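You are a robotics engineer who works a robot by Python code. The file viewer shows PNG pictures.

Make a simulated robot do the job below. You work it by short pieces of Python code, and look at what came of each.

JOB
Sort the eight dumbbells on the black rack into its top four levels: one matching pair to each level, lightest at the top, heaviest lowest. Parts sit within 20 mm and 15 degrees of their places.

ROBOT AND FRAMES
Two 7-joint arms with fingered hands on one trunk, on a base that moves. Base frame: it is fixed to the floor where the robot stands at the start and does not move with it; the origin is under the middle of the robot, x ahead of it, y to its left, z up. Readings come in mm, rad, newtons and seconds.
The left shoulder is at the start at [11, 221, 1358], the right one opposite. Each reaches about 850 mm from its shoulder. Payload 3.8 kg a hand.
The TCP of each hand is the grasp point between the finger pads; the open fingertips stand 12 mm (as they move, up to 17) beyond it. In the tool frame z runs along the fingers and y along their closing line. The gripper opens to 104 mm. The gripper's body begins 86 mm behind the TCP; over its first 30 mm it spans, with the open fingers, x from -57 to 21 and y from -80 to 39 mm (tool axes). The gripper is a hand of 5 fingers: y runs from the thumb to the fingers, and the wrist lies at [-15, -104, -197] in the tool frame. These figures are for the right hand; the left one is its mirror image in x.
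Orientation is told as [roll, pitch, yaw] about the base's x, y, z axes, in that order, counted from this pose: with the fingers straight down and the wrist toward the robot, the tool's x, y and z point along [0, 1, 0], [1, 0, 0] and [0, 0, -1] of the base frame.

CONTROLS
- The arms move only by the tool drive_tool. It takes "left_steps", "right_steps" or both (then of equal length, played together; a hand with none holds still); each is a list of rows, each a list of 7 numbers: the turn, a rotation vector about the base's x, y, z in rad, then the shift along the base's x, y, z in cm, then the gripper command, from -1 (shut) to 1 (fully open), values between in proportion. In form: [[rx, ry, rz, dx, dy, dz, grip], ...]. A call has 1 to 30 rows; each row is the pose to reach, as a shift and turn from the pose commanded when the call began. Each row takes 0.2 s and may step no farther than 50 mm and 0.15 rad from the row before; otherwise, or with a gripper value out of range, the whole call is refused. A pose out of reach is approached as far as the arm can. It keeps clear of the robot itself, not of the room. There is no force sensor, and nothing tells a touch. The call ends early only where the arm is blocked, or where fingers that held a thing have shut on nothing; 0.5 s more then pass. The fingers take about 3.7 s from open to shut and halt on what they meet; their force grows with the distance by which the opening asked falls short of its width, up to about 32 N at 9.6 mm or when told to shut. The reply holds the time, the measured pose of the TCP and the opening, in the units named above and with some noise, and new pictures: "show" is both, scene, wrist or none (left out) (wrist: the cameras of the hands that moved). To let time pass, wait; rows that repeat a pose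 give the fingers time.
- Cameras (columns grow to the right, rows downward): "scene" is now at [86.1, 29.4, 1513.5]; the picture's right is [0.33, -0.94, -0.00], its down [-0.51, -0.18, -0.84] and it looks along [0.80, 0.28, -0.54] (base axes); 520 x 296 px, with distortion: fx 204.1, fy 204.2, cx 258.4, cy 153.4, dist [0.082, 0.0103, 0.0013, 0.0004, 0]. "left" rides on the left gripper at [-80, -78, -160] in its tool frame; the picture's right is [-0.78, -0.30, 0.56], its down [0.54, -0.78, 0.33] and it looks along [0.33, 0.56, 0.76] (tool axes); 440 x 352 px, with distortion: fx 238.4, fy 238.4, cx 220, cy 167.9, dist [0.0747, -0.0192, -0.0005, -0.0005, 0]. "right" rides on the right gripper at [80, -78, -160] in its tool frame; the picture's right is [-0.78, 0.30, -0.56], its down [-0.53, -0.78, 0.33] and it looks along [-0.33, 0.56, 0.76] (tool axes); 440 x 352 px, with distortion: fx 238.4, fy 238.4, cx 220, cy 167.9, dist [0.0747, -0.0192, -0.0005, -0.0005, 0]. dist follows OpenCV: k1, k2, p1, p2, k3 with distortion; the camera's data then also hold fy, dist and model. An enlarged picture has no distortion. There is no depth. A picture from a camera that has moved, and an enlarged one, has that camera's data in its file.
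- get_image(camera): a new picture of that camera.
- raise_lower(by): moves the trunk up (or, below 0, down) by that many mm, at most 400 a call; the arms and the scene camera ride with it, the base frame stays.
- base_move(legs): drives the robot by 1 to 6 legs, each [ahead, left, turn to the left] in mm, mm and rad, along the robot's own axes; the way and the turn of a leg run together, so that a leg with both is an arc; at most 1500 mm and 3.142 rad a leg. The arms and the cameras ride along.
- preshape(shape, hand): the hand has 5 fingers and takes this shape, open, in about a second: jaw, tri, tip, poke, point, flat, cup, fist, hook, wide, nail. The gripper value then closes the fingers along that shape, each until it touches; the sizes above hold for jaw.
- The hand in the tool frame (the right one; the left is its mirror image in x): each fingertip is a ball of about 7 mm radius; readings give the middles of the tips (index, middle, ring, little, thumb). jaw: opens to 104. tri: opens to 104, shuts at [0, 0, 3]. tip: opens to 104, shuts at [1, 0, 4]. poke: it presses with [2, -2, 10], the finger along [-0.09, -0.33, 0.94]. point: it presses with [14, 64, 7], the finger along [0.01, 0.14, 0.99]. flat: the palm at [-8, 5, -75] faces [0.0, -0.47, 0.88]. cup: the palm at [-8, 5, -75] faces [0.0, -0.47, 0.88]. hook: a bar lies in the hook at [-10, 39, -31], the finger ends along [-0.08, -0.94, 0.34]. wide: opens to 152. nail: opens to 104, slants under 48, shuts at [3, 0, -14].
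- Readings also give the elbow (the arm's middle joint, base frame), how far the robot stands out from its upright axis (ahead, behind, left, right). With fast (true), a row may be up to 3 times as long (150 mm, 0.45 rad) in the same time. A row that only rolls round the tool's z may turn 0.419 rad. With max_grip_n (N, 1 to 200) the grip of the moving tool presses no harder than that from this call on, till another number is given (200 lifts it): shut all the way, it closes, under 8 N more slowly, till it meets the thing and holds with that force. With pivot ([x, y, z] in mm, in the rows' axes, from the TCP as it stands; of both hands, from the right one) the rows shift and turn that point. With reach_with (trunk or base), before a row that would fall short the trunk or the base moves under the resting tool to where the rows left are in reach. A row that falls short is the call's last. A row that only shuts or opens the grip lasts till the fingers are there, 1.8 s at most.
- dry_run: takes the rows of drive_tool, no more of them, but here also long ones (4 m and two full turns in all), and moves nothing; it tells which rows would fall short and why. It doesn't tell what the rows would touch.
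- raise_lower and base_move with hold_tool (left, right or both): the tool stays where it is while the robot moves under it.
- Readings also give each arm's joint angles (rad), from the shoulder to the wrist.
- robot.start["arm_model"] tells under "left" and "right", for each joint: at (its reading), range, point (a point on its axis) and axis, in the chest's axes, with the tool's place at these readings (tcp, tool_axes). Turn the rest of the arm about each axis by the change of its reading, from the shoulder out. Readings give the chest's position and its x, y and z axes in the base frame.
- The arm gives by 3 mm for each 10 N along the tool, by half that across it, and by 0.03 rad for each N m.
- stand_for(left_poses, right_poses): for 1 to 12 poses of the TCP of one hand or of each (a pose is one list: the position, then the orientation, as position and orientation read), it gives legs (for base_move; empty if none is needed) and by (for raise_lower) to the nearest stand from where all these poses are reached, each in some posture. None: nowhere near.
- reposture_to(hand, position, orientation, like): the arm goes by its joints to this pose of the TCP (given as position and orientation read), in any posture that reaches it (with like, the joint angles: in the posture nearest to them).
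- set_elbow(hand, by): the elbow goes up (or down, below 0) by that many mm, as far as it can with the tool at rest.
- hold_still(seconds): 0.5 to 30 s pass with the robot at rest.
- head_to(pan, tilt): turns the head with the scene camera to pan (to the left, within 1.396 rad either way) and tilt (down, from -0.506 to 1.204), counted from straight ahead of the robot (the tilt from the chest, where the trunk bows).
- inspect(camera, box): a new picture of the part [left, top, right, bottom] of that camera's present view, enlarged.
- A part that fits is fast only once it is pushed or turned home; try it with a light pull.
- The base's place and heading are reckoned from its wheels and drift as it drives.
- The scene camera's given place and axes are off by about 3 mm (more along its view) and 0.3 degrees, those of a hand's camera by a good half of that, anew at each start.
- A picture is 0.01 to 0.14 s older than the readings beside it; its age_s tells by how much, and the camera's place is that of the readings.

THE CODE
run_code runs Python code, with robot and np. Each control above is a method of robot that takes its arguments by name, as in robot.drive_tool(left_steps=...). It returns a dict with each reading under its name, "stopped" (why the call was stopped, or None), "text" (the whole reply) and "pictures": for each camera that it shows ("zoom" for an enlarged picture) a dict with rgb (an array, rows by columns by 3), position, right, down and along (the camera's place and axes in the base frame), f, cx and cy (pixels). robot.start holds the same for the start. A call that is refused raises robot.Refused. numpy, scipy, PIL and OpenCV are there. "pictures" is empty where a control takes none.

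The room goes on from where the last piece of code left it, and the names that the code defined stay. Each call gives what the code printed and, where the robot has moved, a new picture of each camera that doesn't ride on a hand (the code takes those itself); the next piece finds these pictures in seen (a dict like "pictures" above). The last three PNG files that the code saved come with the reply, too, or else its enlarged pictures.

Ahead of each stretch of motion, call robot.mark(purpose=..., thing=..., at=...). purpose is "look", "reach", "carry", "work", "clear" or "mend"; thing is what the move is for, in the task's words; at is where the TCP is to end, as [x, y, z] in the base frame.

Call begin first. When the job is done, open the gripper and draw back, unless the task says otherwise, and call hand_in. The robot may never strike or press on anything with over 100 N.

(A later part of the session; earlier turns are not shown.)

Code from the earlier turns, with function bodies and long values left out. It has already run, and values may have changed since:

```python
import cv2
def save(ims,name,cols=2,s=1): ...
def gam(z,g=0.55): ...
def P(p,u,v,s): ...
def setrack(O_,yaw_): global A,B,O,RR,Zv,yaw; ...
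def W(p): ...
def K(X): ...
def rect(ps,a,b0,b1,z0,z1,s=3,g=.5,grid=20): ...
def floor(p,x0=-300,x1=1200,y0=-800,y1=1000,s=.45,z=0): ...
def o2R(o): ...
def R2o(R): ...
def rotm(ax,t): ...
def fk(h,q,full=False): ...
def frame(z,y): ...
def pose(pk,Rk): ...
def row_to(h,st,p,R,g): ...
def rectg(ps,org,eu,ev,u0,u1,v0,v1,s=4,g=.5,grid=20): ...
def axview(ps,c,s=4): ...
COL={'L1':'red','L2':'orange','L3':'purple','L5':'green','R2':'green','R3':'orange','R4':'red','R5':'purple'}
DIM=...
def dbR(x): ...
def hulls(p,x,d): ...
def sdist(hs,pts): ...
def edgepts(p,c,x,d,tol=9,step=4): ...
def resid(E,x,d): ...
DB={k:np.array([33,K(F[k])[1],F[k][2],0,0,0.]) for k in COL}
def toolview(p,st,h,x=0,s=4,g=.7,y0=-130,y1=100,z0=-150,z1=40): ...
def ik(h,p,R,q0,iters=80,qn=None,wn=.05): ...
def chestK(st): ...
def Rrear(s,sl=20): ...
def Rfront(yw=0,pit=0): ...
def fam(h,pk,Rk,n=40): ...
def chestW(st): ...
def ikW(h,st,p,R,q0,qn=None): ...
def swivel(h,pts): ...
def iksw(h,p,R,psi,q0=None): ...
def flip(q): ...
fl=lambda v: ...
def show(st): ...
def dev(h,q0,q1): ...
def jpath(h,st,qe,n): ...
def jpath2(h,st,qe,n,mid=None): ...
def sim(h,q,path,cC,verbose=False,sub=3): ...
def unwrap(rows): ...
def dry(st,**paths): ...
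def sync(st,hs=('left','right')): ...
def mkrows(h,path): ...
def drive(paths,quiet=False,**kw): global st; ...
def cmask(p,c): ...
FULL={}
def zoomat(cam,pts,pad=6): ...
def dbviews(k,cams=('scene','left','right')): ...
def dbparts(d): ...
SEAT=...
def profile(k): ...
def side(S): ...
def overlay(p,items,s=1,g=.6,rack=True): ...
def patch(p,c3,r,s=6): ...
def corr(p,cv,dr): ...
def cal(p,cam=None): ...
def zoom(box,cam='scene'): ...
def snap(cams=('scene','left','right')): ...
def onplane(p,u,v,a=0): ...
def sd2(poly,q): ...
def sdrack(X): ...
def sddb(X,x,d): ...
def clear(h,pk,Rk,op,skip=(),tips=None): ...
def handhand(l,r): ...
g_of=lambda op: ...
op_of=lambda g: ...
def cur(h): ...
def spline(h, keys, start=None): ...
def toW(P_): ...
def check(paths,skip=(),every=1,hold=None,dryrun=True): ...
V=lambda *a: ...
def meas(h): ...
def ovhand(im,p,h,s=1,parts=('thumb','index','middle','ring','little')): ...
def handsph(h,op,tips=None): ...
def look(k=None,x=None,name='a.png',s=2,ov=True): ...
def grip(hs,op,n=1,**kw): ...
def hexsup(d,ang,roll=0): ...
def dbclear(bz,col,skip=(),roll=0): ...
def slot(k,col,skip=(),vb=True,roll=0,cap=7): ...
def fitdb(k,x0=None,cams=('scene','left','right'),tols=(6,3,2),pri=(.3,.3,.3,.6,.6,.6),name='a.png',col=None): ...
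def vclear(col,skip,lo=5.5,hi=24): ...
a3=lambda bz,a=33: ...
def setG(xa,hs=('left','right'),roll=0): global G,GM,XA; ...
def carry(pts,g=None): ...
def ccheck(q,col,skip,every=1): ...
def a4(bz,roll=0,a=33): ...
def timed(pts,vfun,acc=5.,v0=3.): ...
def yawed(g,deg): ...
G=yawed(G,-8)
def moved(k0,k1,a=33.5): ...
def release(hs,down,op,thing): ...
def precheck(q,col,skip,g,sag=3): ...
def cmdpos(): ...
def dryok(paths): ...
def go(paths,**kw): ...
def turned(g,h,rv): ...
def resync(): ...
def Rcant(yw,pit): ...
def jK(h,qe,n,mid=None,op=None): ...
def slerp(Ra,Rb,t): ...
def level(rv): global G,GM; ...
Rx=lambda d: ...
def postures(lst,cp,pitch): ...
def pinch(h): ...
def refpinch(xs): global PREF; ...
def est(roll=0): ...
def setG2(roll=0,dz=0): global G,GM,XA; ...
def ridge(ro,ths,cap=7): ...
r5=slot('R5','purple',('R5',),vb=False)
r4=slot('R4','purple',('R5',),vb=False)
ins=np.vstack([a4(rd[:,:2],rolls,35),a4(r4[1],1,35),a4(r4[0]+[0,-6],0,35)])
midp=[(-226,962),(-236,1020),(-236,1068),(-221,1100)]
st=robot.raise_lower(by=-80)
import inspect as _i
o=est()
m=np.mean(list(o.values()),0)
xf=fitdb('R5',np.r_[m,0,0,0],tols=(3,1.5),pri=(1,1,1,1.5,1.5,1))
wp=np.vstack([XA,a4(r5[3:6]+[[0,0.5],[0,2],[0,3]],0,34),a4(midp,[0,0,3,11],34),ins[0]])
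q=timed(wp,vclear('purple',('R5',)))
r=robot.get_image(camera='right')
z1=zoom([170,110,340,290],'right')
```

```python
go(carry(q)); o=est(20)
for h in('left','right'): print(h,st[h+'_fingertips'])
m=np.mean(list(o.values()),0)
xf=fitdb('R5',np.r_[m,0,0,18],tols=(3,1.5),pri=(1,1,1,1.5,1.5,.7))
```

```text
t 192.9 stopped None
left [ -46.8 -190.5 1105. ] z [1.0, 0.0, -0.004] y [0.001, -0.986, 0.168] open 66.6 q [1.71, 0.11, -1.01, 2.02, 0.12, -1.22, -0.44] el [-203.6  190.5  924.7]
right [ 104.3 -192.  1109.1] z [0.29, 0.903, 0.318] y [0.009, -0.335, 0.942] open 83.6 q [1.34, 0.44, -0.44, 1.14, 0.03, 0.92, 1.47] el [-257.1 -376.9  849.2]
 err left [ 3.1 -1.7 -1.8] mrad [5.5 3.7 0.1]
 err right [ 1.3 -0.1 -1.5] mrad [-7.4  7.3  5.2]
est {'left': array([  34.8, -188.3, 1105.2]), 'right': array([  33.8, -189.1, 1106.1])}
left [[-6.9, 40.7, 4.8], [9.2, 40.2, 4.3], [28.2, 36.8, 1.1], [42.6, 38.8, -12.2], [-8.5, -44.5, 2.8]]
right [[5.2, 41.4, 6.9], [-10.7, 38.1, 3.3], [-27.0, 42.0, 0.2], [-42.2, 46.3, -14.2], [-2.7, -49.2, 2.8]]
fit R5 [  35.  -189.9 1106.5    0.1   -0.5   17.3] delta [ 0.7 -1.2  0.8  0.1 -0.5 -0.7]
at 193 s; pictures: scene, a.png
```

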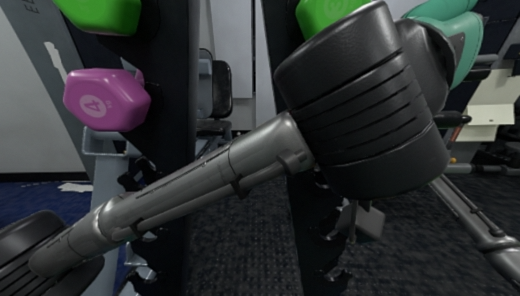

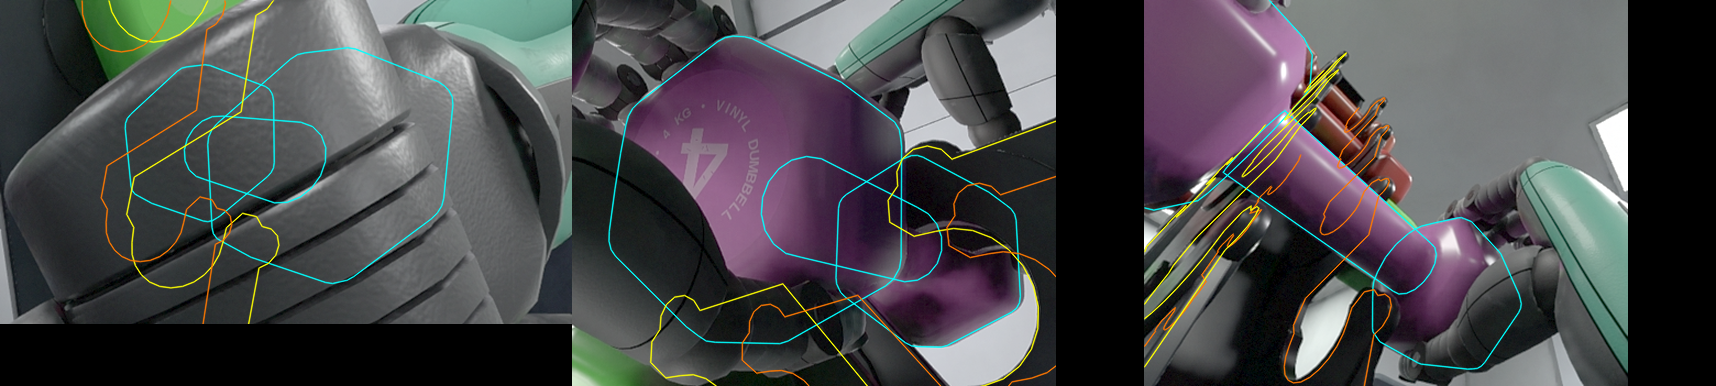

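```python
xf2=fitdb('R5',xf,cams=('left','right'),tols=(2,1.5),pri=(.7,.7,.7,1.5,1.5,.5))
o=est(20); m=np.mean(list(o.values()),0)
r0=17.5; off=V(0.3,-0.6,0.6)
XA=np.r_[m+off,r0];G={};GM={}
for h in o:
    v=V(m[0],o[h][1],o[h][2])+off
    G[h]=(Rx(-r0)@(cur(h)[0]-v),Rx(-r0)@cur(h)[1]);GM[h]=(Rx(-r0)@(meas(h)[0]-v),Rx(-r0)@meas(h)[1])
print(XA)
q=timed(np.vstack([XA,ins[1:]]),vclear('purple',('R5',)))
ccheck(q,'purple',('R5',))
print(DB['R3'])
```

```text
fit R5 [  35.5 -190.  1106.6    0.2   -0.6   16. ] delta [ 0.5 -0.1  0.1  0.1 -0.1 -1.3]
est {'left': array([  34.8, -188.3, 1105.2]), 'right': array([  33.8, -189.1, 1106.1])}
[  34.6 -189.3 1106.3   17.5]
1 [  34.8 -184.7 1106.1   19.5] [6.8 9.8] [(28.6, 'thumb', 'R3'), (13.9, 'thumb', 'rack')]
2 [  35.  -178.9 1105.3   21.5] [5.4 6.3] [(27.9, 'thumb', 'R3'), (11.8, 'thumb', 'rack')]
3 [  35.  -174.2 1103.8   22.7] [4.5 4.1] [(28.6, 'thumb', 'R3'), (10.8, 'thumb', 'rack')]
4 [  35.  -169.7 1101.2   23. ] [3.7 3.8] [(30.9, 'thumb', 'R3'), (8.4, 'thumb', 'rack')]
5 [  35.  -165.5 1098.1   22.9] [3.7 3.9] [(32.2, 'thumb', 'rack'), (6.4, 'thumb', 'rack')]
6 [  35.  -161.7 1094.8   21.9] [4.  4.1] [(32.2, 'thumb', 'rack'), (4.8, 'thumb', 'rack')]
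7 [  35.  -158.1 1091.8   19.7] [4.4 4.2] [(31.5, 'little', 'R3'), (4.1, 'thumb', 'rack')]
8 [  35.  -155.2 1088.8   16.7] [4.7 5.5] [(27.4, 'little', 'R3'), (4.0, 'thumb', 'rack')]
9 [  35.  -152.5 1085.9   13.1] [5.6 8.3] [(22.9, 'little', 'R3'), (4.1, 'thumb', 'rack')]
10 [  35.  -150.6 1082.2    8.5] [ 6.2 13. ] [(18.5, 'little', 'R3'), (4.3, 'index', 'R3')]
11 [  35.  -150.4 1077.9    4.3] [ 5.4 18.1] [(16.4, 'little', 'R3'), (6.4, 'thumb', 'rack')]
12 [  35.  -150.3 1073.4    1.2] [ 5.3 23.5] [(15.6, 'little', 'R3'), (7.6, 'thumb', 'rack')]
13 [  35.  -150.3 1068.1    0.5] [ 3.5 29. ] [(17.7, 'little', 'R3'), (7.7, 'thumb', 'rack')]
14 [  35.  -150.3 1062.9    0.1] [-1.6 34.3] [(20.6, 'little', 'R3'), (7.8, 'thumb', 'rack')]
15 [  35.  -150.3 1058.4    0. ] [-6.1 38.9] [(23.9, 'little', 'R3'), (7.8, 'thumb', 'rack')]
6  l [-50, -162, 1096] (33.1, 'little', 'R3') q[1.7, 0.2, -1.0, 2.1, 0.2, -1.2, -0.5] sw81 r [103, -164, 1098] (3.6, 'thumb', 'rack') q[1.3, 0.3, -0.4, 1.2, 0.1, 0.9, 1.4] sw29 hh 117
12  l [-50, -150, 1074] (13.7, 'little', 'R3') q[1.4, 0.2, -1.0, 2.2, -0.2, -1.1, -0.2] sw70 r [103, -151, 1078] (6.3, 'thumb', 'rack') q[1.4, 0.5, -0.6, 1.1, -0.1, 0.9, 1.5] sw41 hh 117
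15  l [-50, -150, 1059] (22.1, 'little', 'R3') q[1.4, 0.2, -1.0, 2.2, -0.3, -1.1, -0.2] sw68 r [103, -151, 1063] (6.5, 'thumb', 'rack') q[1.4, 0.5, -0.6, 1.1, -0.1, 0.9, 1.5] sw41 hh 117
left min (13.7, 'little', 'R3', 12) max step 6 0.08
right min (2.7, 'thumb', 'rack', 8) max step 6 0.08
every row is in reach
[  33.  -127.  1169.2    0.     0.     0. ]
at 193 s; pictures: scene, a.png
```

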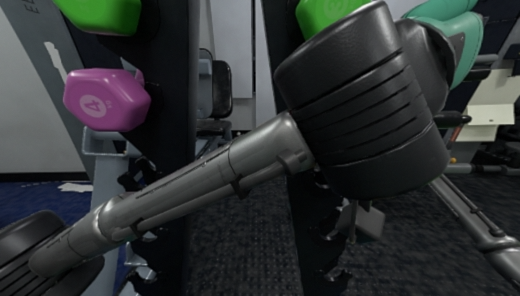

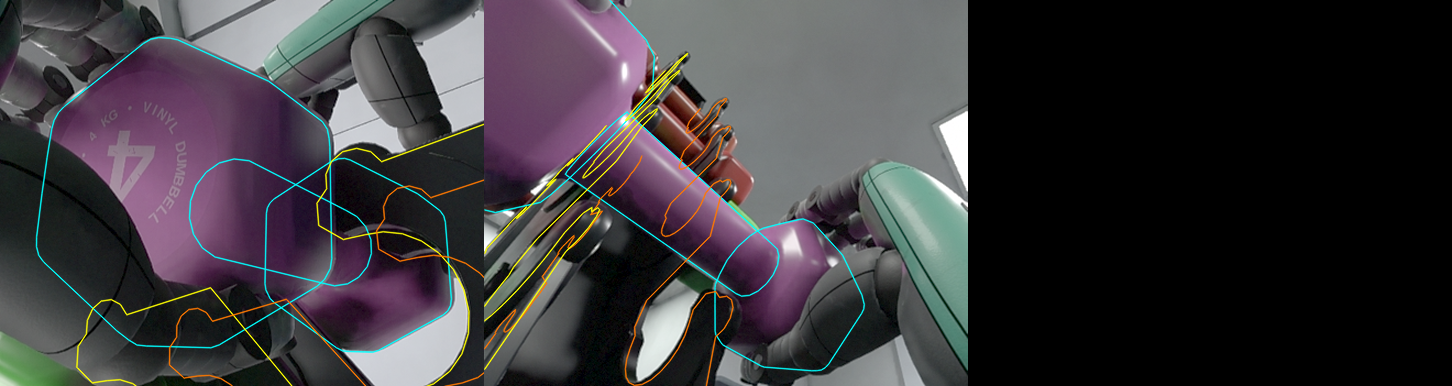

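```python
r0=16.8; off=V(0.4,-0.9,0.7)
XA=np.r_[m+off,r0];G={};GM={}
for h in o:
    v=V(m[0],o[h][1],o[h][2])+off
    G[h]=(Rx(-r0)@(cur(h)[0]-v),Rx(-r0)@cur(h)[1]);GM[h]=(Rx(-r0)@(meas(h)[0]-v),Rx(-r0)@meas(h)[1])
wp=np.vstack([XA,ins[1:]]); wp[3:8,0]=35.6; wp[-1,0]=34.5
q=timed(wp,vclear('purple',('R5',)))
go(carry(q)); o=est(3.2)
for h in('left','right'): print(h,st[h+'_fingertips'])
moved('R5','R4')
m=np.mean(list(o.values()),0)
xf=fitdb('R4',np.r_[m,0,0,0],cams=('left','right'),tols=(3,1.5),pri=(1,1,1,1.5,1.5,.7))
```

```text
t 196.4 stopped None
left [ -49.3 -151.7 1062.6] z [1.0, 0.002, 0.005] y [-0.0, -0.894, 0.448] open 64.7 q [1.39, 0.22, -1.0, 2.19, -0.24, -1.07, -0.19] el [-233.9  219.6  840.4]
right [ 101.1 -151.3 1068.5] z [0.29, 0.956, 0.053] y [0.006, -0.057, 0.998] open 83.8 q [1.4, 0.52, -0.6, 1.13, -0.11, 0.94, 1.51] el [-255.  -391.4  865.4]
 err left [ 0.8 -2.   3.4] mrad [ 2.7 -4.6  2.1]
 err right [-1.7 -0.2  6. ] mrad [1.7 5.5 3.1]
est {'left': array([  32.1, -149.8, 1064.8]), 'right': array([  30.9, -148.8, 1066.9])}
left [[-6.3, 41.9, 3.2], [11.0, 41.6, 3.7], [29.2, 37.7, -0.1], [42.6, 38.8, -12.2], [-5.2, -43.0, 3.5]]
right [[4.8, 43.0, 6.6], [-11.0, 39.2, 4.2], [-27.7, 41.9, -0.4], [-42.2, 46.3, -14.2], [-2.5, -46.5, 3.8]]
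fit R4 [  32.8 -148.2 1066.    -0.3    0.1    0.2] delta [ 1.3  1.1  0.1 -0.3  0.1  0.2]
at 196 s; pictures: scene, a.png
```

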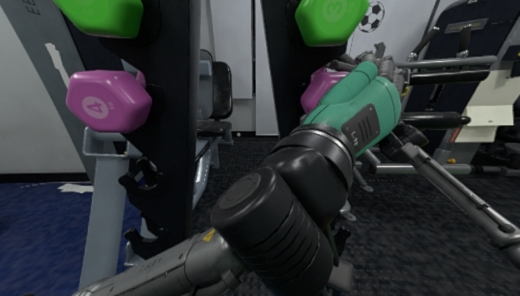

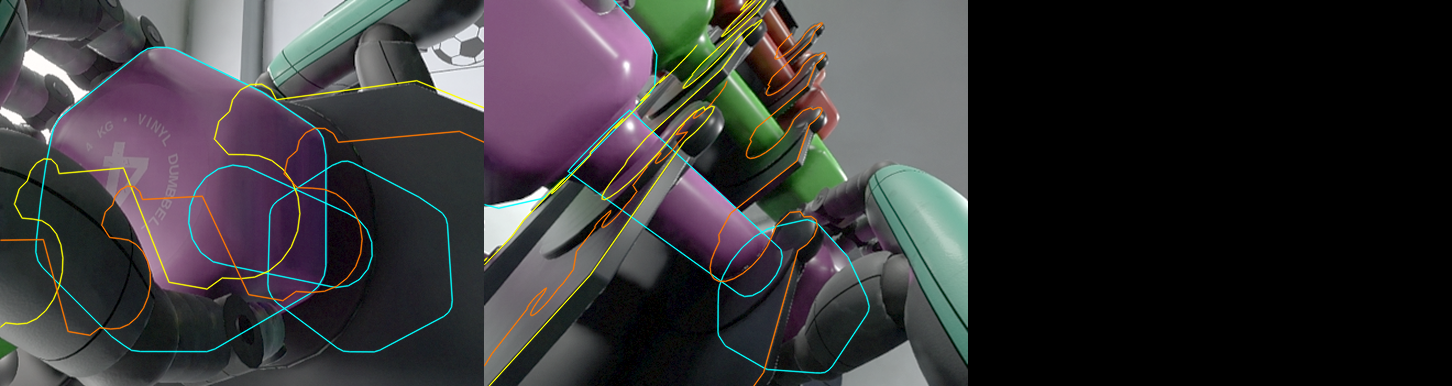

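```python
DB['R4']=V(32.3,-149.5,1065,0,0,0)
z1=zoomat('right',np.array([[0,-190,1040],[0,-120,1100],[70,-190,1040],[70,-120,1100],[70,-120,1040]]),10)
save([gam(z1['rgb'])],'b.png',cols=1,s=2)
for h in('left','right'):
    print(h,cur(h)[0],clear(h,*meas(h),skip=('R4',),tips=st[h+'_fingertips']))
    for dz in (0,2,4):
        for op in (92,96,100,104):
            p,R,_=cur(h)
            print(h,dz,op,clear(h,p+V(0,0,dz),R,op,skip=('R4',)),clear(h,p+V(0,0,dz),R,op))
```

```text
left [ -50.1 -149.6 1059.2] (21.7, 'little', 'R3')
left 0 92 (29.2, 'little', 'R3') (1.8, 'index', 'R4')
left 0 96 (30.4, 'little', 'R3') (2.9, 'index', 'R4')
left 0 100 (31.4, 'little', 'R3') (4.0, 'index', 'R4')
left 0 104 (32.4, 'little', 'R3') (5.1, 'index', 'R4')
left 2 92 (28.3, 'little', 'R3') (2.6, 'index', 'R4')
left 2 96 (29.4, 'little', 'R3') (3.8, 'index', 'R4')
left 2 100 (30.4, 'little', 'R3') (4.9, 'index', 'R4')
left 2 104 (31.4, 'little', 'R3') (6.0, 'index', 'R4')
left 4 92 (27.3, 'little', 'R3') (3.2, 'thumb', 'R4')
left 4 96 (28.4, 'little', 'R3') (4.6, 'thumb', 'R4')
left 4 100 (29.5, 'little', 'R3') (5.7, 'index', 'R4')
left 4 104 (30.5, 'little', 'R3') (6.9, 'index', 'R4')
right [ 102.9 -151.1 1062.5] (4.1, 'thumb', 'rack')
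right 0 92 (5.6, 'thumb', 'rack') (0.2, 'index', 'R4')
right 0 96 (5.6, 'thumb', 'rack') (1.4, 'index', 'R4')
right 0 100 (5.6, 'thumb', 'rack') (2.5, 'index', 'R4')
right 0 104 (5.6, 'thumb', 'rack') (3.7, 'index', 'R4')
right 2 92 (5.7, 'thumb', 'rack') (2.0, 'index', 'R4')
right 2 96 (5.6, 'thumb', 'rack') (3.2, 'index', 'R4')
right 2 100 (5.6, 'thumb', 'rack') (4.3, 'index', 'R4')
right 2 104 (5.6, 'thumb', 'rack') (5.4, 'thumb', 'R4')
right 4 92 (5.7, 'thumb', 'rack') (0.1, 'thumb', 'R4')
right 4 96 (5.6, 'thumb', 'rack') (1.5, 'thumb', 'R4')
right 4 100 (5.6, 'thumb', 'rack') (2.8, 'thumb', 'R4')
right 4 104 (4.4, 'index', 'R3') (3.7, 'thumb', 'R4')
at 196 s; pictures: b.png
```

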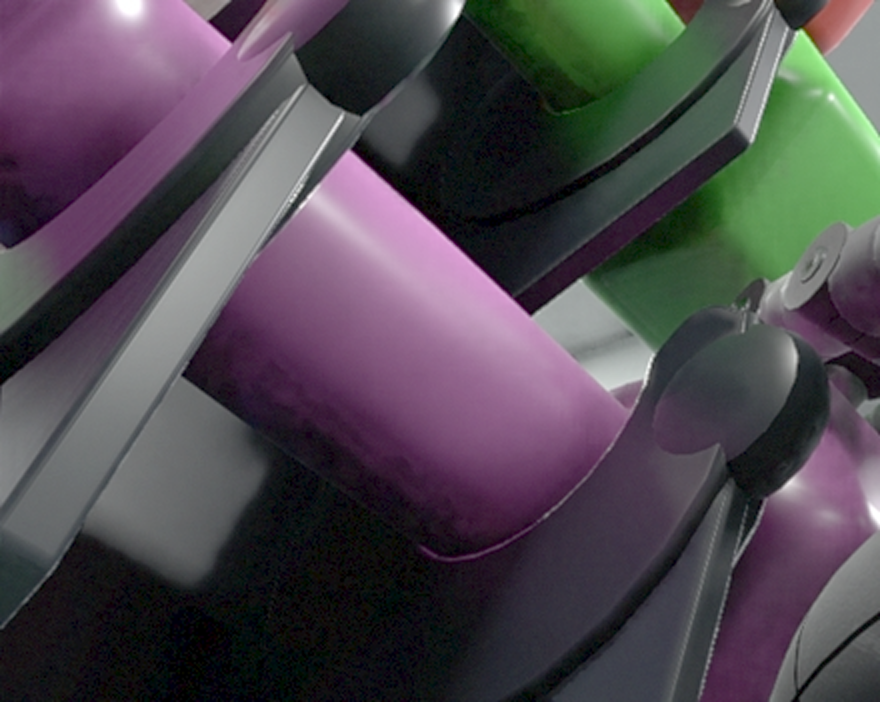

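```python
pl,Rl,_=cur('left');pr,Rr,_=cur('right')
robot.mark(purpose='clear',thing='4 kg dumbbell on the right, level 4',at=fl(W(pr+V(0.5,0,2))))
go({'left':[(pl+V(0,0,3),Rl,100)],'right':[(pr+V(0.5,0,2),Rr,101)]})
for h in('left','right'): print(h,st[h+'_fingertips'],clear(h,*meas(h),tips=st[h+'_fingertips']))
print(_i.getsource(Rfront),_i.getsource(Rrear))
print(K(V(0,0,0)), st['text'][:1500])
```

```text
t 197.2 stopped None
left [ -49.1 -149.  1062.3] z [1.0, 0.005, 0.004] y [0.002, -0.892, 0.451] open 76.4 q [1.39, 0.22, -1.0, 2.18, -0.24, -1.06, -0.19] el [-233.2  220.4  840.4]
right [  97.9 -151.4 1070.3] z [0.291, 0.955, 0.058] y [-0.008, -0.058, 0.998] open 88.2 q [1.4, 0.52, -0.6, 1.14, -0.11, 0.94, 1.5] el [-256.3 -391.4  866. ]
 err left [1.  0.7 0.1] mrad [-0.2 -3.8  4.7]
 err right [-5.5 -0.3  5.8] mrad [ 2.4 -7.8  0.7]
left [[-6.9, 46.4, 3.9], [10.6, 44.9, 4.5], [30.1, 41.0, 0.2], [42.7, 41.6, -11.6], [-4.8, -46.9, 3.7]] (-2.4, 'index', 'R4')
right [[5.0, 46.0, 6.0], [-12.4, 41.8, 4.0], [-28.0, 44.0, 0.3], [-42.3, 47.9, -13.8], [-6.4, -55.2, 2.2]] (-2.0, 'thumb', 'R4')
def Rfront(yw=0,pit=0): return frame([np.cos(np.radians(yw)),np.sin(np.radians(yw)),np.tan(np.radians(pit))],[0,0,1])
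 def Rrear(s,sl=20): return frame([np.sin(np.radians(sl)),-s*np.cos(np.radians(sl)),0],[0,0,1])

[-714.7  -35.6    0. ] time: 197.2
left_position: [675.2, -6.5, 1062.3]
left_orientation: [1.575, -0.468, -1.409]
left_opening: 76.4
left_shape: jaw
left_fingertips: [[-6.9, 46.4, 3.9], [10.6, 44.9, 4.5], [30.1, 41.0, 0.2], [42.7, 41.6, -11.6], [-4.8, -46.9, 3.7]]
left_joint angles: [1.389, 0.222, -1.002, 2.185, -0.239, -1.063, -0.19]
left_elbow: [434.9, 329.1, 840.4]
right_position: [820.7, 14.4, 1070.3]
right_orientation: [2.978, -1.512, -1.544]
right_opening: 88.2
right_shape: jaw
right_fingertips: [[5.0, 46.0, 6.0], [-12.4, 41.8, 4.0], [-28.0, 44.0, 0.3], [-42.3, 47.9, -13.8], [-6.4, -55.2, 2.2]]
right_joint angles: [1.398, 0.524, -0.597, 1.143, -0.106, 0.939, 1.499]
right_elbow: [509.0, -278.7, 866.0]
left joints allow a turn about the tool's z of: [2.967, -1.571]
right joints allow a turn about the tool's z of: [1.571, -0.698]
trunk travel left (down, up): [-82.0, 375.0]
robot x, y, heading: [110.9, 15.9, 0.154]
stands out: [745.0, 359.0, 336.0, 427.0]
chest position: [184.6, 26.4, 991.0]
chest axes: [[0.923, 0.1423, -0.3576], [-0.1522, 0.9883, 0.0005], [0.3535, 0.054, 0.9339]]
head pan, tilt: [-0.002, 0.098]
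at 197 s; pictures: scene
```

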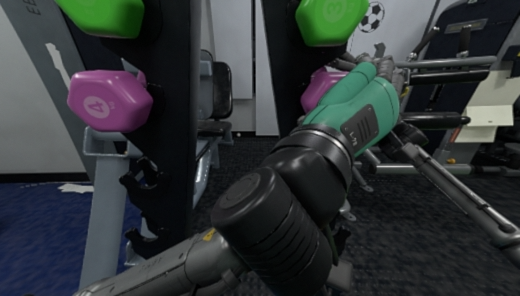

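```python
r=robot.dry_run(right_steps=[[0,0,0,0,0,0,1]])
print(r['text']); print([k for k in r])
snap()
for h in('left','right'):
    p,R,_=meas(h);c=p+R@V(80 if h=='right' else -80,-78,-160)
    print(h,'cam now',K(robot.get_image(camera=h)['pictures'][h]['position']),'at last reading',c)
z1=zoom([170,110,340,290],'right');z2=zoom([130,110,300,290],'left');save([gam(z2['rgb']),gam(z1['rgb'])],'b.png',cols=2,s=2)
```

```text
every row is in reach
right fingertips at the last pose, as now bent (base frame): [[821.0, 17.0, 1119.0], [839.0, 15.0, 1121.0], [854.0, 9.0, 1122.0], [866.0, -12.0, 1118.0], [826.0, 20.0, 1004.0]]
['stopped', 'text', 'every row is in reach', 'right fingertips at the last pose, as now bent (base frame)', 'pictures']
left cam now [-210.3 -115.5  953.7] at last reading [-208.8 -116.2  955.1]
right cam now [ -24.6 -274.1  984.3] at last reading [ -24.6 -276.3  983.9]
at 198 s; pictures: scene, b.png
```

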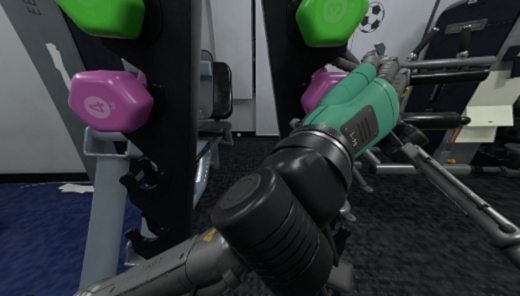

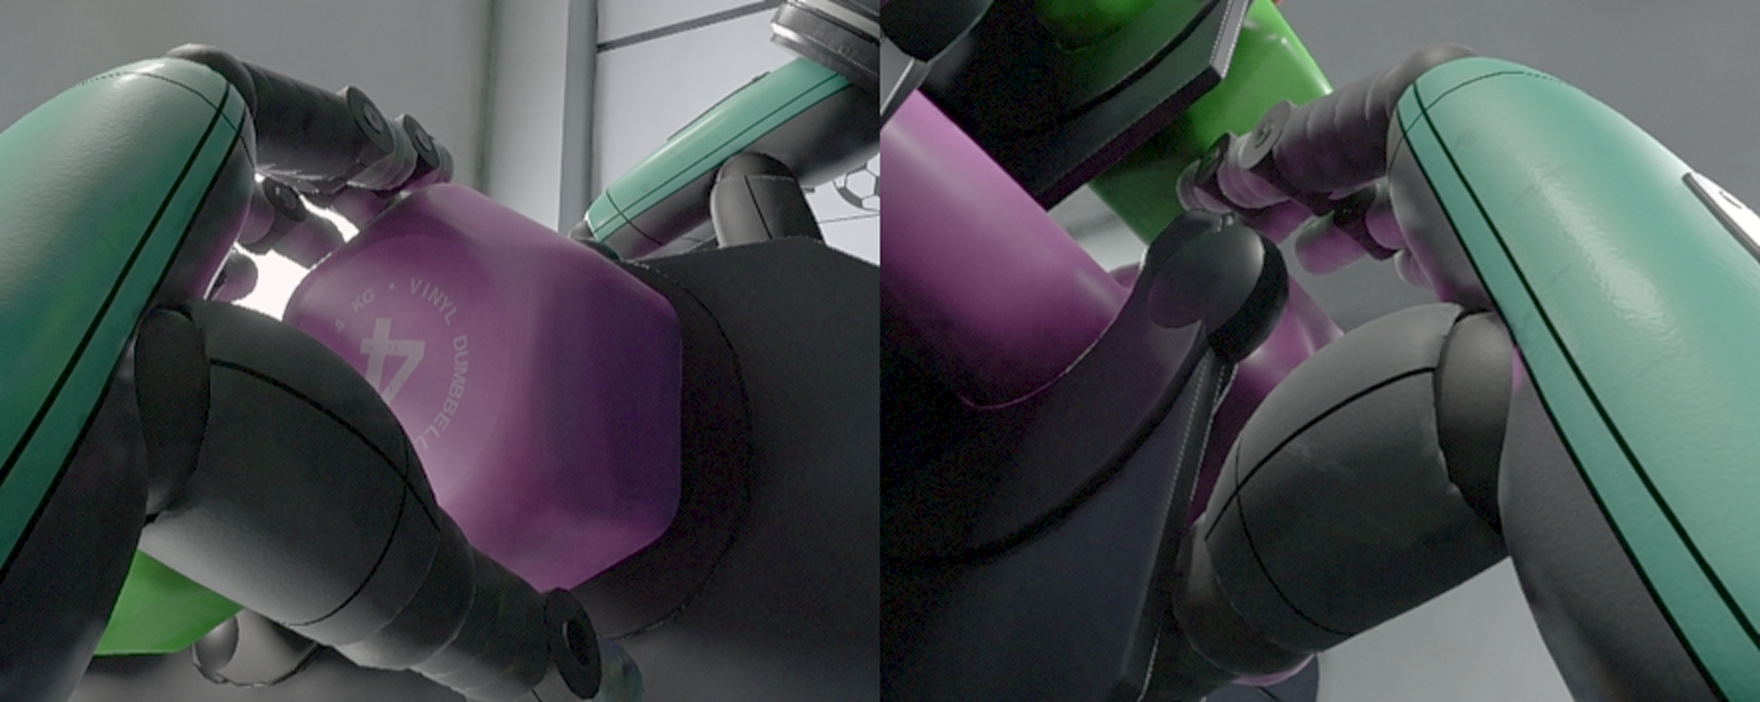

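```python
def tcp_from_cam(h):
    p=robot.get_image(camera=h)['pictures'][h];s=1 if h=='left' else -1
    Ct=np.array([[-0.78,-0.30*s,0.56*s],[0.535*s,-0.78,0.33],[0.33*s,0.56,0.76]]).T
    u,_,vt=np.linalg.svd(Ct);Ct=u@vt
    p0=robot.start['pictures'].get(h)
    if p0 is not None:
        R0_=o2R(robot.start[h+'_orientation']);Ct=R0_.T@np.array([p0['right'],p0['down'],p0['along']]).T
    R=np.array([p['right'],p['down'],p['along']]).T@Ct.T
    return K(np.array(p['position'])-R@V(-80*s,-78,-160)),RR.T@R
for h in('left','right'):
    p,R=tcp_from_cam(h);print(h,p,cur(h)[0],np.round(R[:,2],3).tolist(),clear(h,p,R,101),clear(h,p,R,101,skip=('R4',)))
pl,Rl,_=cur('left');pr,Rr,_=cur('right')
PL=spline('left',[(4,pl+V(-50,0,0),Rl,100),(9,V(-125,-60,1020),slerp(Rl,Rfront(-25),.45),100),(16,V(-150,110,960),Rfront(-25),100)])
PR=spline('right',[(2,pr+V(3,-18,-1),Rr,101),(5,pr+V(0,-75,-3),Rr,101),(10,V(20,-300,1030),Rrear(-1,35),101),(16,V(-130,-320,970),Rrear(-1,60),101)])
check({'left':PL,'right':PR})
```

```text
left [ -49.9 -147.3 1060.2] [ -50.1 -149.6 1062.2] [1.0, 0.008, -0.001] (2.9, 'index', 'R4') (28.9, 'little', 'R3')
right [  98.4 -149.3 1070.2] [ 103.4 -151.1 1064.5] [0.293, 0.954, 0.056] (-0.4, 'thumb', 'R4') (0.9, 'thumb', 'rack')
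1  l [-57, -150, 1062] (7.7, 'index', 'R4') q[1.4, 0.2, -1.0, 2.2, -0.2, -1.1, -0.2] sw68 r [105, -157, 1064] (6.5, 'index', 'R4') q[1.4, 0.5, -0.6, 1.1, -0.1, 1.0, 1.5] sw41 hh 109
2  l [-72, -150, 1062] (11.3, 'index', 'R4') q[1.4, 0.2, -1.0, 2.2, -0.2, -1.1, -0.2] sw69 r [106, -169, 1064] (10.1, 'index', 'R4') q[1.4, 0.5, -0.6, 1.1, -0.1, 1.0, 1.5] sw41 hh 123
3  l [-88, -150, 1062] (18.7, 'middle', 'R4') q[1.4, 0.2, -1.0, 2.3, -0.3, -1.2, -0.2] sw69 r [106, -185, 1063] (15.8, 'index', 'R4') q[1.4, 0.5, -0.6, 1.0, -0.1, 1.0, 1.5] sw40 hh 140
4  l [-100, -150, 1062] (27.1, 'middle', 'R4') q[1.4, 0.2, -1.0, 2.3, -0.3, -1.2, -0.2] sw70 r [105, -207, 1062] (28.8, 'thumb', 'rack') q[1.4, 0.6, -0.6, 1.0, -0.1, 1.1, 1.5] sw40 hh 159
5  l [-107, -144, 1059] (27.6, 'middle', 'R4') q[1.3, 0.2, -1.0, 2.4, -0.3, -1.2, -0.2] sw69 r [103, -226, 1062] (36.6, 'thumb', 'rack') q[1.4, 0.6, -0.6, 1.0, -0.1, 1.1, 1.6] sw40 hh 180
6  l [-112, -128, 1051] (27.7, 'middle', 'R4') q[1.3, 0.3, -1.0, 2.4, -0.3, -1.1, -0.1] sw66 r [97, -244, 1059] (46.3, 'thumb', 'rack') q[1.4, 0.6, -0.6, 1.0, -0.1, 1.1, 1.6] sw40 hh 198
7  l [-117, -106, 1041] (32.8, 'middle', 'R4') q[1.1, 0.3, -1.0, 2.5, -0.4, -1.0, 0.0] sw61 r [82, -262, 1053] (59.5, 'thumb', 'rack') q[1.3, 0.7, -0.5, 1.2, -0.1, 1.0, 1.5] sw41 hh 210
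8  l [-121, -82, 1030] (38.2, 'middle', 'R4') q[1.0, 0.4, -0.9, 2.5, -0.5, -0.9, 0.2] sw56 FAIL r [63, -278, 1046] (74.9, 'index', 'rack') q[1.2, 0.8, -0.4, 1.3, -0.0, 0.9, 1.5] sw43 hh 223
9  l [-125, -60, 1020] (49.2, 'index', 'R4') q[0.8, 0.5, -0.8, 2.5, -0.5, -0.8, 0.3] sw52 FAIL r [41, -291, 1038] (83.6, 'index', 'rack') q[1.0, 0.9, -0.3, 1.5, 0.0, 0.8, 1.4] sw45 hh 238
10  l [-129, -36, 1010] (68.0, 'index', 'R4') q[0.7, 0.6, -0.7, 2.5, -0.6, -0.7, 0.5] sw48 FAIL r [20, -300, 1030] (89.3, 'index', 'rack') q[0.8, 1.0, -0.2, 1.7, 0.1, 0.8, 1.3] sw47 hh 257
11  l [-134, -5, 999] (96.2, 'index', 'R4') q[0.4, 0.7, -0.5, 2.5, -0.8, -0.5, 0.7] sw43 FAIL r [-5, -305, 1020] (89.9, 'thumb', 'rack') q[0.6, 1.0, -0.0, 1.8, 0.1, 0.7, 1.2] sw47 hh 283
12  l [-139, 27, 988] (91.3, 'little', 'L4') q[0.1, 0.6, -0.3, 2.5, -0.9, -0.2, 1.0] sw33 FAIL r [-37, -310, 1008] (92.7, 'thumb', 'rack') q[0.3, 1.0, 0.2, 2.0, 0.2, 0.6, 1.1] sw46 hh 312
13  l [-143, 58, 977] (73.6, 'little', 'L4') q[-0.1, 0.3, -0.1, 2.5, -0.9, 0.1, 1.1] sw20 FAIL r [-70, -314, 994] (106.4, 'thumb', 'rack') q[0.0, 0.9, 0.4, 2.1, 0.1, 0.5, 1.1] sw43 hh 344
14  l [-147, 85, 968] (62.8, 'ring', 'L4') q[-0.2, 0.2, 0.0, 2.5, -0.8, 0.2, 1.1] sw14 FAIL r [-100, -317, 982] (119.9, 'index', 'R4') q[-0.1, 0.7, 0.5, 2.3, 0.1, 0.5, 1.0] sw40 hh 373
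15  l [-149, 103, 962] (58.9, 'ring', 'L4') q[-0.2, 0.2, 0.1, 2.5, -0.8, 0.3, 1.1] sw12 FAIL r [-122, -319, 973] (129.9, 'index', 'R4') q[-0.2, 0.6, 0.6, 2.4, 0.1, 0.5, 1.0] sw38 hh 387
16  l [-150, 110, 960] (58.6, 'ring', 'L4') q[-0.2, 0.2, 0.1, 2.5, -0.8, 0.3, 1.2] sw11 FAIL r [-130, -320, 970] (135.5, 'index', 'R4') q[-0.3, 0.6, 0.6, 2.4, 0.1, 0.5, 1.0] sw37 hh 390
left min (7.7, 'index', 'R4', 1) max step 35 0.139
right min (6.5, 'index', 'R4', 1) max step 36 0.096
left hand would fall short: row 8, 9, 10, 11, 12, 13, 14, 15, 16 (row 8: joint 4 at its end (1 is at the shoulder); short by 16.0 mm and 0.087 rad; the last pose is in reach with the trunk moved by 50.0 mm; with reach_with the robot looks for a place from which the rows are in reach)
at 198 s; pictures: scene
```

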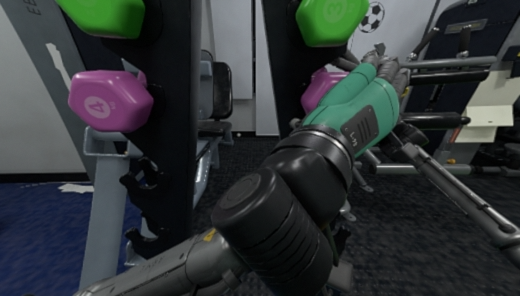

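```python
PL=spline('left',[(4,pl+V(-50,0,0),Rl,100),(8,V(-122,-152,1005),Rl,100),(14,V(-135,-155,880),Rl,100)])
PR=spline('right',[(2,pr+V(5,-16,-3),Rr,101),(5,pr+V(3,-72,-5),Rr,101),(9,V(55,-290,1020),Rrear(-1,30),101),(14,V(-40,-330,940),Rrear(-1,50),101)])
check({'left':PL,'right':PR})
```

```text
1  l [-57, -150, 1062] (7.7, 'index', 'R4') q[1.4, 0.2, -1.0, 2.2, -0.2, -1.1, -0.2] sw68 r [106, -156, 1063] (5.2, 'index', 'R4') q[1.4, 0.5, -0.6, 1.1, -0.1, 1.0, 1.5] sw41 hh 109
2  l [-71, -150, 1062] (11.2, 'index', 'R4') q[1.4, 0.2, -1.0, 2.2, -0.2, -1.1, -0.2] sw69 r [108, -167, 1062] (7.6, 'index', 'R4') q[1.4, 0.5, -0.6, 1.1, -0.1, 1.0, 1.5] sw41 hh 124
3  l [-88, -150, 1062] (18.6, 'middle', 'R4') q[1.4, 0.2, -1.0, 2.3, -0.3, -1.2, -0.2] sw69 r [108, -183, 1061] (12.5, 'index', 'R4') q[1.4, 0.5, -0.6, 1.0, -0.1, 1.0, 1.5] sw40 hh 140
4  l [-100, -150, 1062] (27.1, 'middle', 'R4') q[1.4, 0.2, -1.0, 2.3, -0.3, -1.2, -0.2] sw70 r [107, -203, 1060] (26.6, 'index', 'R4') q[1.4, 0.6, -0.6, 1.0, -0.1, 1.1, 1.5] sw40 hh 159
5  l [-107, -150, 1056] (30.3, 'middle', 'R4') q[1.4, 0.2, -1.1, 2.3, -0.3, -1.2, -0.2] sw70 r [106, -223, 1060] (37.4, 'thumb', 'rack') q[1.4, 0.6, -0.6, 1.0, -0.1, 1.1, 1.6] sw40 hh 172
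6  l [-113, -151, 1042] (32.6, 'middle', 'R4') q[1.3, 0.2, -1.1, 2.4, -0.4, -1.2, -0.2] sw69 r [101, -241, 1055] (47.2, 'thumb', 'rack') q[1.4, 0.6, -0.6, 1.0, -0.1, 1.1, 1.6] sw40 hh 178
7  l [-118, -151, 1023] (36.7, 'middle', 'R4') q[1.3, 0.2, -1.1, 2.4, -0.4, -1.2, -0.2] sw69 r [88, -260, 1045] (60.0, 'index', 'rack') q[1.3, 0.7, -0.5, 1.1, -0.1, 1.1, 1.5] sw41 hh 177
8  l [-122, -152, 1005] (42.4, 'ring', 'R4') q[1.3, 0.2, -1.2, 2.4, -0.5, -1.2, -0.1] sw68 r [71, -277, 1033] (68.4, 'index', 'rack') q[1.2, 0.8, -0.5, 1.3, -0.0, 1.0, 1.5] sw43 hh 174
9  l [-125, -153, 984] (47.9, 'ring', 'R4') q[1.2, 0.3, -1.2, 2.4, -0.6, -1.2, -0.1] sw67 r [55, -290, 1020] (77.3, 'thumb', 'rack') q[1.0, 0.9, -0.4, 1.4, 0.0, 0.9, 1.4] sw44 hh 170
10  l [-128, -153, 958] (60.1, 'ring', 'R4') q[1.2, 0.3, -1.3, 2.4, -0.7, -1.1, -0.0] sw66 r [35, -301, 1004] (77.9, 'thumb', 'rack') q[0.8, 0.9, -0.3, 1.6, 0.1, 0.8, 1.3] sw46 hh 164
11  l [-131, -154, 930] (76.0, 'ring', 'R4') q[1.1, 0.3, -1.3, 2.3, -0.8, -1.1, 0.0] sw65 r [11, -312, 983] (80.8, 'thumb', 'rack') q[0.6, 1.0, -0.1, 1.7, 0.1, 0.8, 1.2] sw47 hh 158
12  l [-133, -154, 905] (94.1, 'ring', 'R4') q[1.1, 0.4, -1.4, 2.3, -0.8, -1.1, 0.1] sw64 r [-14, -321, 962] (87.8, 'thumb', 'rack') q[0.4, 0.9, 0.1, 1.8, 0.2, 0.7, 1.1] sw46 hh 148
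13  l [-134, -155, 887] (108.2, 'ring', 'R4') q[1.0, 0.4, -1.4, 2.3, -0.9, -1.1, 0.1] sw64 r [-33, -328, 946] (98.5, 'thumb', 'rack') q[0.2, 0.9, 0.2, 1.9, 0.2, 0.7, 1.0] sw45 hh 141
14  l [-135, -155, 880] (114.3, 'ring', 'R4') q[1.0, 0.4, -1.4, 2.3, -0.9, -1.1, 0.1] sw64 r [-40, -330, 940] (103.7, 'thumb', 'rack') q[0.1, 0.9, 0.2, 1.9, 0.1, 0.7, 1.0] sw44 hh 138
left min (7.7, 'index', 'R4', 1) max step 28 0.0
right min (5.2, 'index', 'R4', 1) max step 34 0.092
every row is in reach
at 198 s; pictures: scene
```

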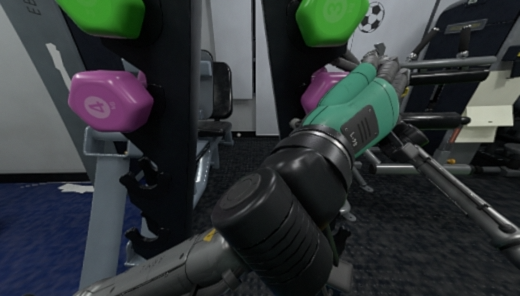

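```python
PL=spline('left',[(4,pl+V(-50,0,0),Rl,100),(8,V(-122,-152,1000),Rl,100),(13,V(-135,-155,890),Rl,100)])
PR=spline('right',[(2,pr+V(5,-16,-3),Rr,101),(5,pr+V(3,-72,-5),Rr,101),(9,V(70,-278,1020),Rrear(-1,27),101),(13,V(25,-305,975),Rrear(-1,38),101)])
check({'left':PL,'right':PR},every=13)
robot.mark(purpose='clear',thing='4 kg dumbbell on the right, level 4',at=fl(W(PR[-1][0])))
go({'left':PL,'right':PR})
xf=fitdb('R4',tols=(4,2,1.5))
```

```text
13  l [-135, -155, 890] (106.0, 'ring', 'R4') q[1.0, 0.4, -1.4, 2.3, -0.9, -1.1, 0.1] sw64 r [25, -305, 975] (72.3, 'thumb', 'rack') q[0.7, 0.9, -0.2, 1.6, 0.1, 0.8, 1.2] sw46 hh 148
left min (7.7, 'index', 'R4', 1) max step 29 0.0
right min (5.2, 'index', 'R4', 1) max step 23 0.063
every row is in reach
t 200.7 stopped None
left [-135.3 -155.   890.7] z [1.0, 0.004, 0.001] y [0.003, -0.894, 0.448] open 99.8 q [1.06, 0.36, -1.42, 2.29, -0.91, -1.08, 0.13] el [-306.3  257.9  762.8]
right [  19.5 -302.7  980. ] z [0.614, 0.79, 0.001] y [-0.006, 0.003, 1.0] open 97.6 q [0.67, 0.94, -0.16, 1.65, 0.1, 0.8, 1.21] el [-413.1 -493.3  818.6]
 err left [-0.3  0.   0.7] mrad [ 2.8 -1.1  4.3]
 err right [-5.5  2.3  5. ] mrad [-3.  -6.1  2.4]
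fit R4 [  31.9 -149.2 1064.6   -0.4    0.3    0.8] delta [-0.4  0.3 -0.4 -0.4  0.3  0.8]
at 201 s; pictures: scene, a.png
```

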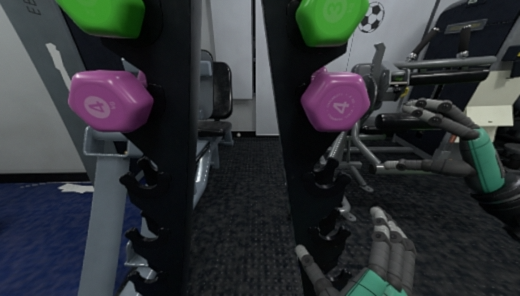

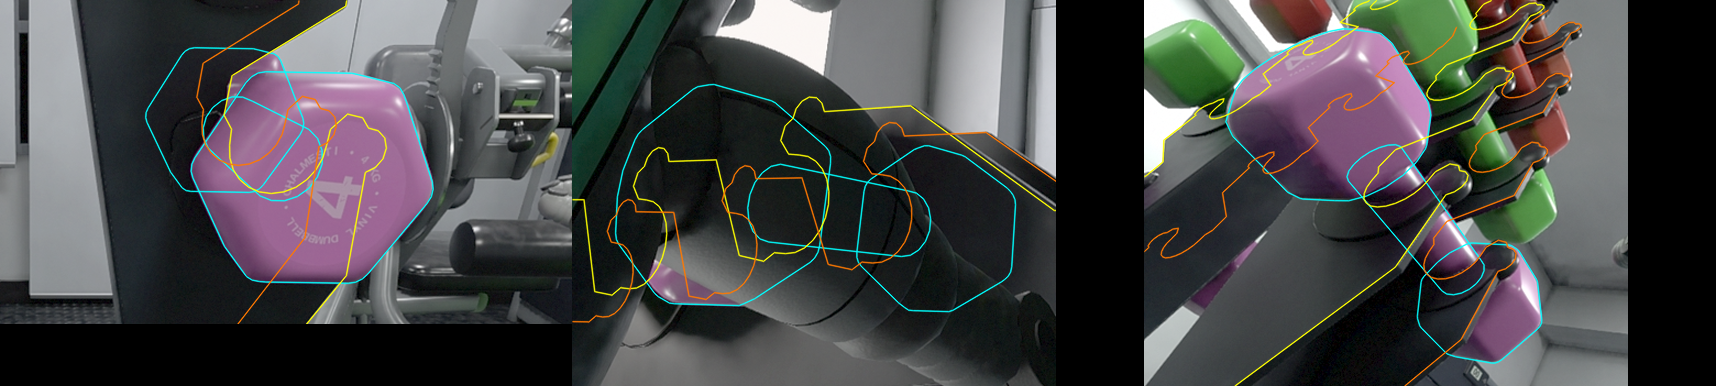

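```python
hd=st['robot x, y, heading'][2]
tgt=np.array(st['right_position'])-100*V(np.cos(hd),np.sin(hd),0)
robot.mark(purpose='clear',thing='the black rack',at=fl(tgt))
st=robot.base_move(legs=[[-100,0,0]]);show(st)
robot.mark(purpose='look',thing='the eight dumbbells on the black rack',at=fl(st['right_position']))
st=robot.head_to(pan=0.08,tilt=-0.45);show(st)
print(st['robot x, y, heading'])
snap(('scene',))
save([FULL['scene']],'a.png',cols=1,s=3)
```

```text
t 202.5 stopped None
left [-236.4 -155.2  889.7] z [1.0, 0.003, -0.001] y [0.003, -0.892, 0.452] open 99.8 q [1.06, 0.36, -1.42, 2.29, -0.9, -1.08, 0.13] el [-408.4  262.5  761.2]
right [ -80.6 -301.6  979.2] z [0.615, 0.788, 0.0] y [-0.004, 0.003, 1.0] open 97.6 q [0.67, 0.94, -0.16, 1.65, 0.1, 0.79, 1.21] el [-516.6 -491.2  819.2]
t 203.8 stopped None
left [-236.6 -155.2  890.1] z [1.0, 0.004, 0.001] y [0.003, -0.892, 0.452] open 99.8 q [1.06, 0.36, -1.42, 2.29, -0.9, -1.08, 0.13] el [-408.4  262.5  761.2]
right [ -81.8 -300.8  978.4] z [0.614, 0.79, 0.001] y [-0.005, 0.003, 1.0] open 97.6 q [0.67, 0.94, -0.16, 1.65, 0.1, 0.79, 1.21] el [-516.6 -491.2  819.2]
[13.4, 1.1, 0.152]
at 204 s; pictures: scene, a.png
```

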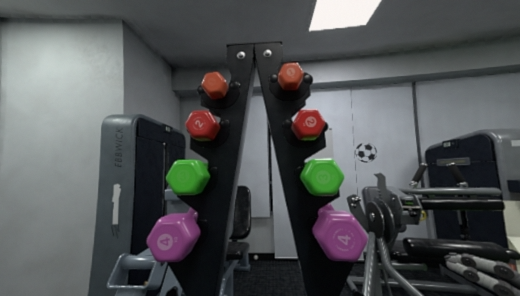

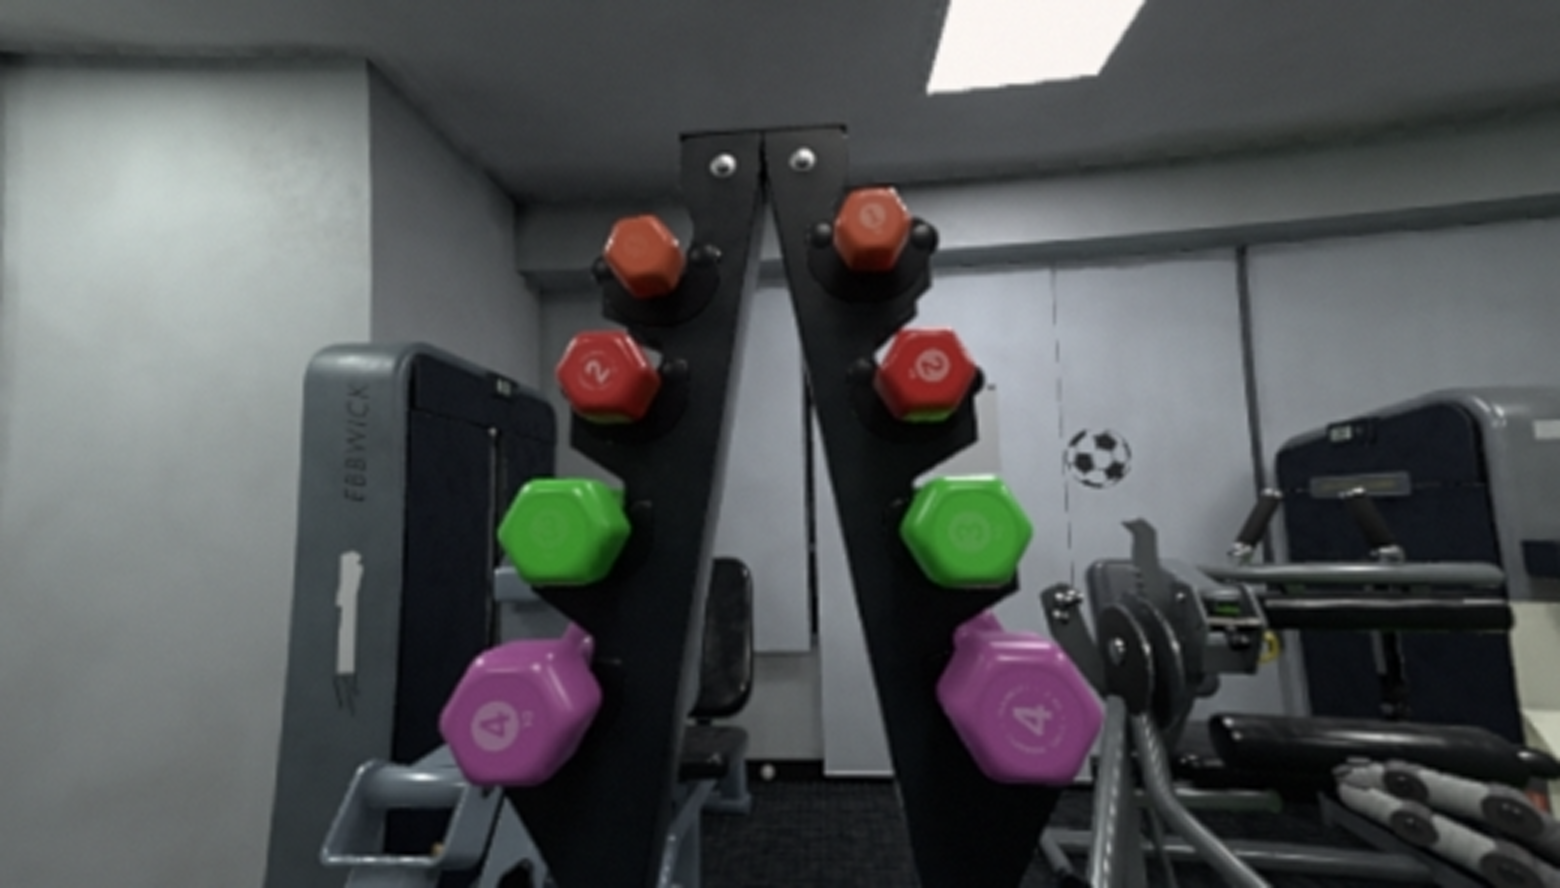

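```python
ims=[]
for k in ['L1','L2','L3','L4','R1','R2','R3','R4']:
    x0=DB[k].copy()
    if COL[k]=='orange' and abs(x0[5])<1: x0[5]=30
    try:
        xf=fitdb(k,x0,cams=('scene','right') if k[0]=='R' else ('scene',),tols=(5,3,2),name=None)
        nom=V(33,SEAT[k][0],SEAT[k][1]+DIM[COL[k]][5])
        print('   ',k,COL[k],'off its seat',xf[:3]-nom,'yaw, pitch',xf[3:5])
    except Exception as e: print(k,'fit failed',e)
    d=DIM[COL[k]];c=DB[k][:3]-V(d[0],0,0)
    z=zoomat('scene',np.array([c+V(0,45,45),c+V(0,-45,-55)]),4)
    ims.append(cv2.resize(z['rgb'],(440,440),interpolation=cv2.INTER_CUBIC))
save(ims,'a.png',cols=4)
save([gam(FULL['left']['rgb']),gam(FULL['right']['rgb'])],'b.png',cols=2,s=2)
```

```text
fit L1 [  31.2   87.5 1367.1    2.7   -0.1   -6.6] delta [ 0.7  1.   1.1 -0.7 -0.1 -1.9]
    L1 orange off its seat [-1.8  2.7  1.7] yaw, pitch [ 2.7 -0.1]
fit L2 [  31.6  108.4 1278.1    0.     0.9   -0.2] delta [ 0.1 -0.4 -0.9  0.   0.9 -0.2]
    L2 red off its seat [-1.4 -1.3 -0.6] yaw, pitch [0.  0.9]
fit L3 [  31.5  135.9 1175.2   -0.4   -0.2   -0.2] delta [-0.2 -0.9 -0.1 -0.4 -0.2 -0.2]
    L3 green off its seat [-1.5 -1.8 -0.3] yaw, pitch [-0.4 -0.2]
fit L4 [  30.1  159.4 1063.4    0.5    0.5   -0.5] delta [-0.9 -0.1  1.2  0.5  0.5 -0.5]
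    L4 purple off its seat [-2.9  0.3  1.1] yaw, pitch [0.5 0.5]
fit R1 [  32.1  -78.  1375.8   -2.6    2.4   27.2] delta [-0.2  0.3  0.  -0.2  2.4 -2.8]
    R1 orange off its seat [-0.9  0.3  0.4] yaw, pitch [-2.6  2.4]
fit R2 [  33.  -106.9 1273.8   -0.6   -0.    -0.6] delta [-0.4 -0.3  1.  -0.6 -0.  -0.6]
    R2 red off its seat [-0.  -0.5  1.1] yaw, pitch [-0.6 -0. ]
fit R3 [  30.7 -126.4 1169.1   -0.4    0.3   -0.2] delta [-2.3  0.6 -0.1 -0.4  0.3 -0.2]
    R3 green off its seat [-2.3  1.4 -0.7] yaw, pitch [-0.4  0.3]
fit R4 [  31.  -148.4 1065.4   -0.5    0.6    0.6] delta [-1.3  1.1  0.4 -0.5  0.6  0.6]
    R4 purple off its seat [-2.   1.9  1. ] yaw, pitch [-0.5  0.6]
at 204 s; pictures: a.png, b.png
```

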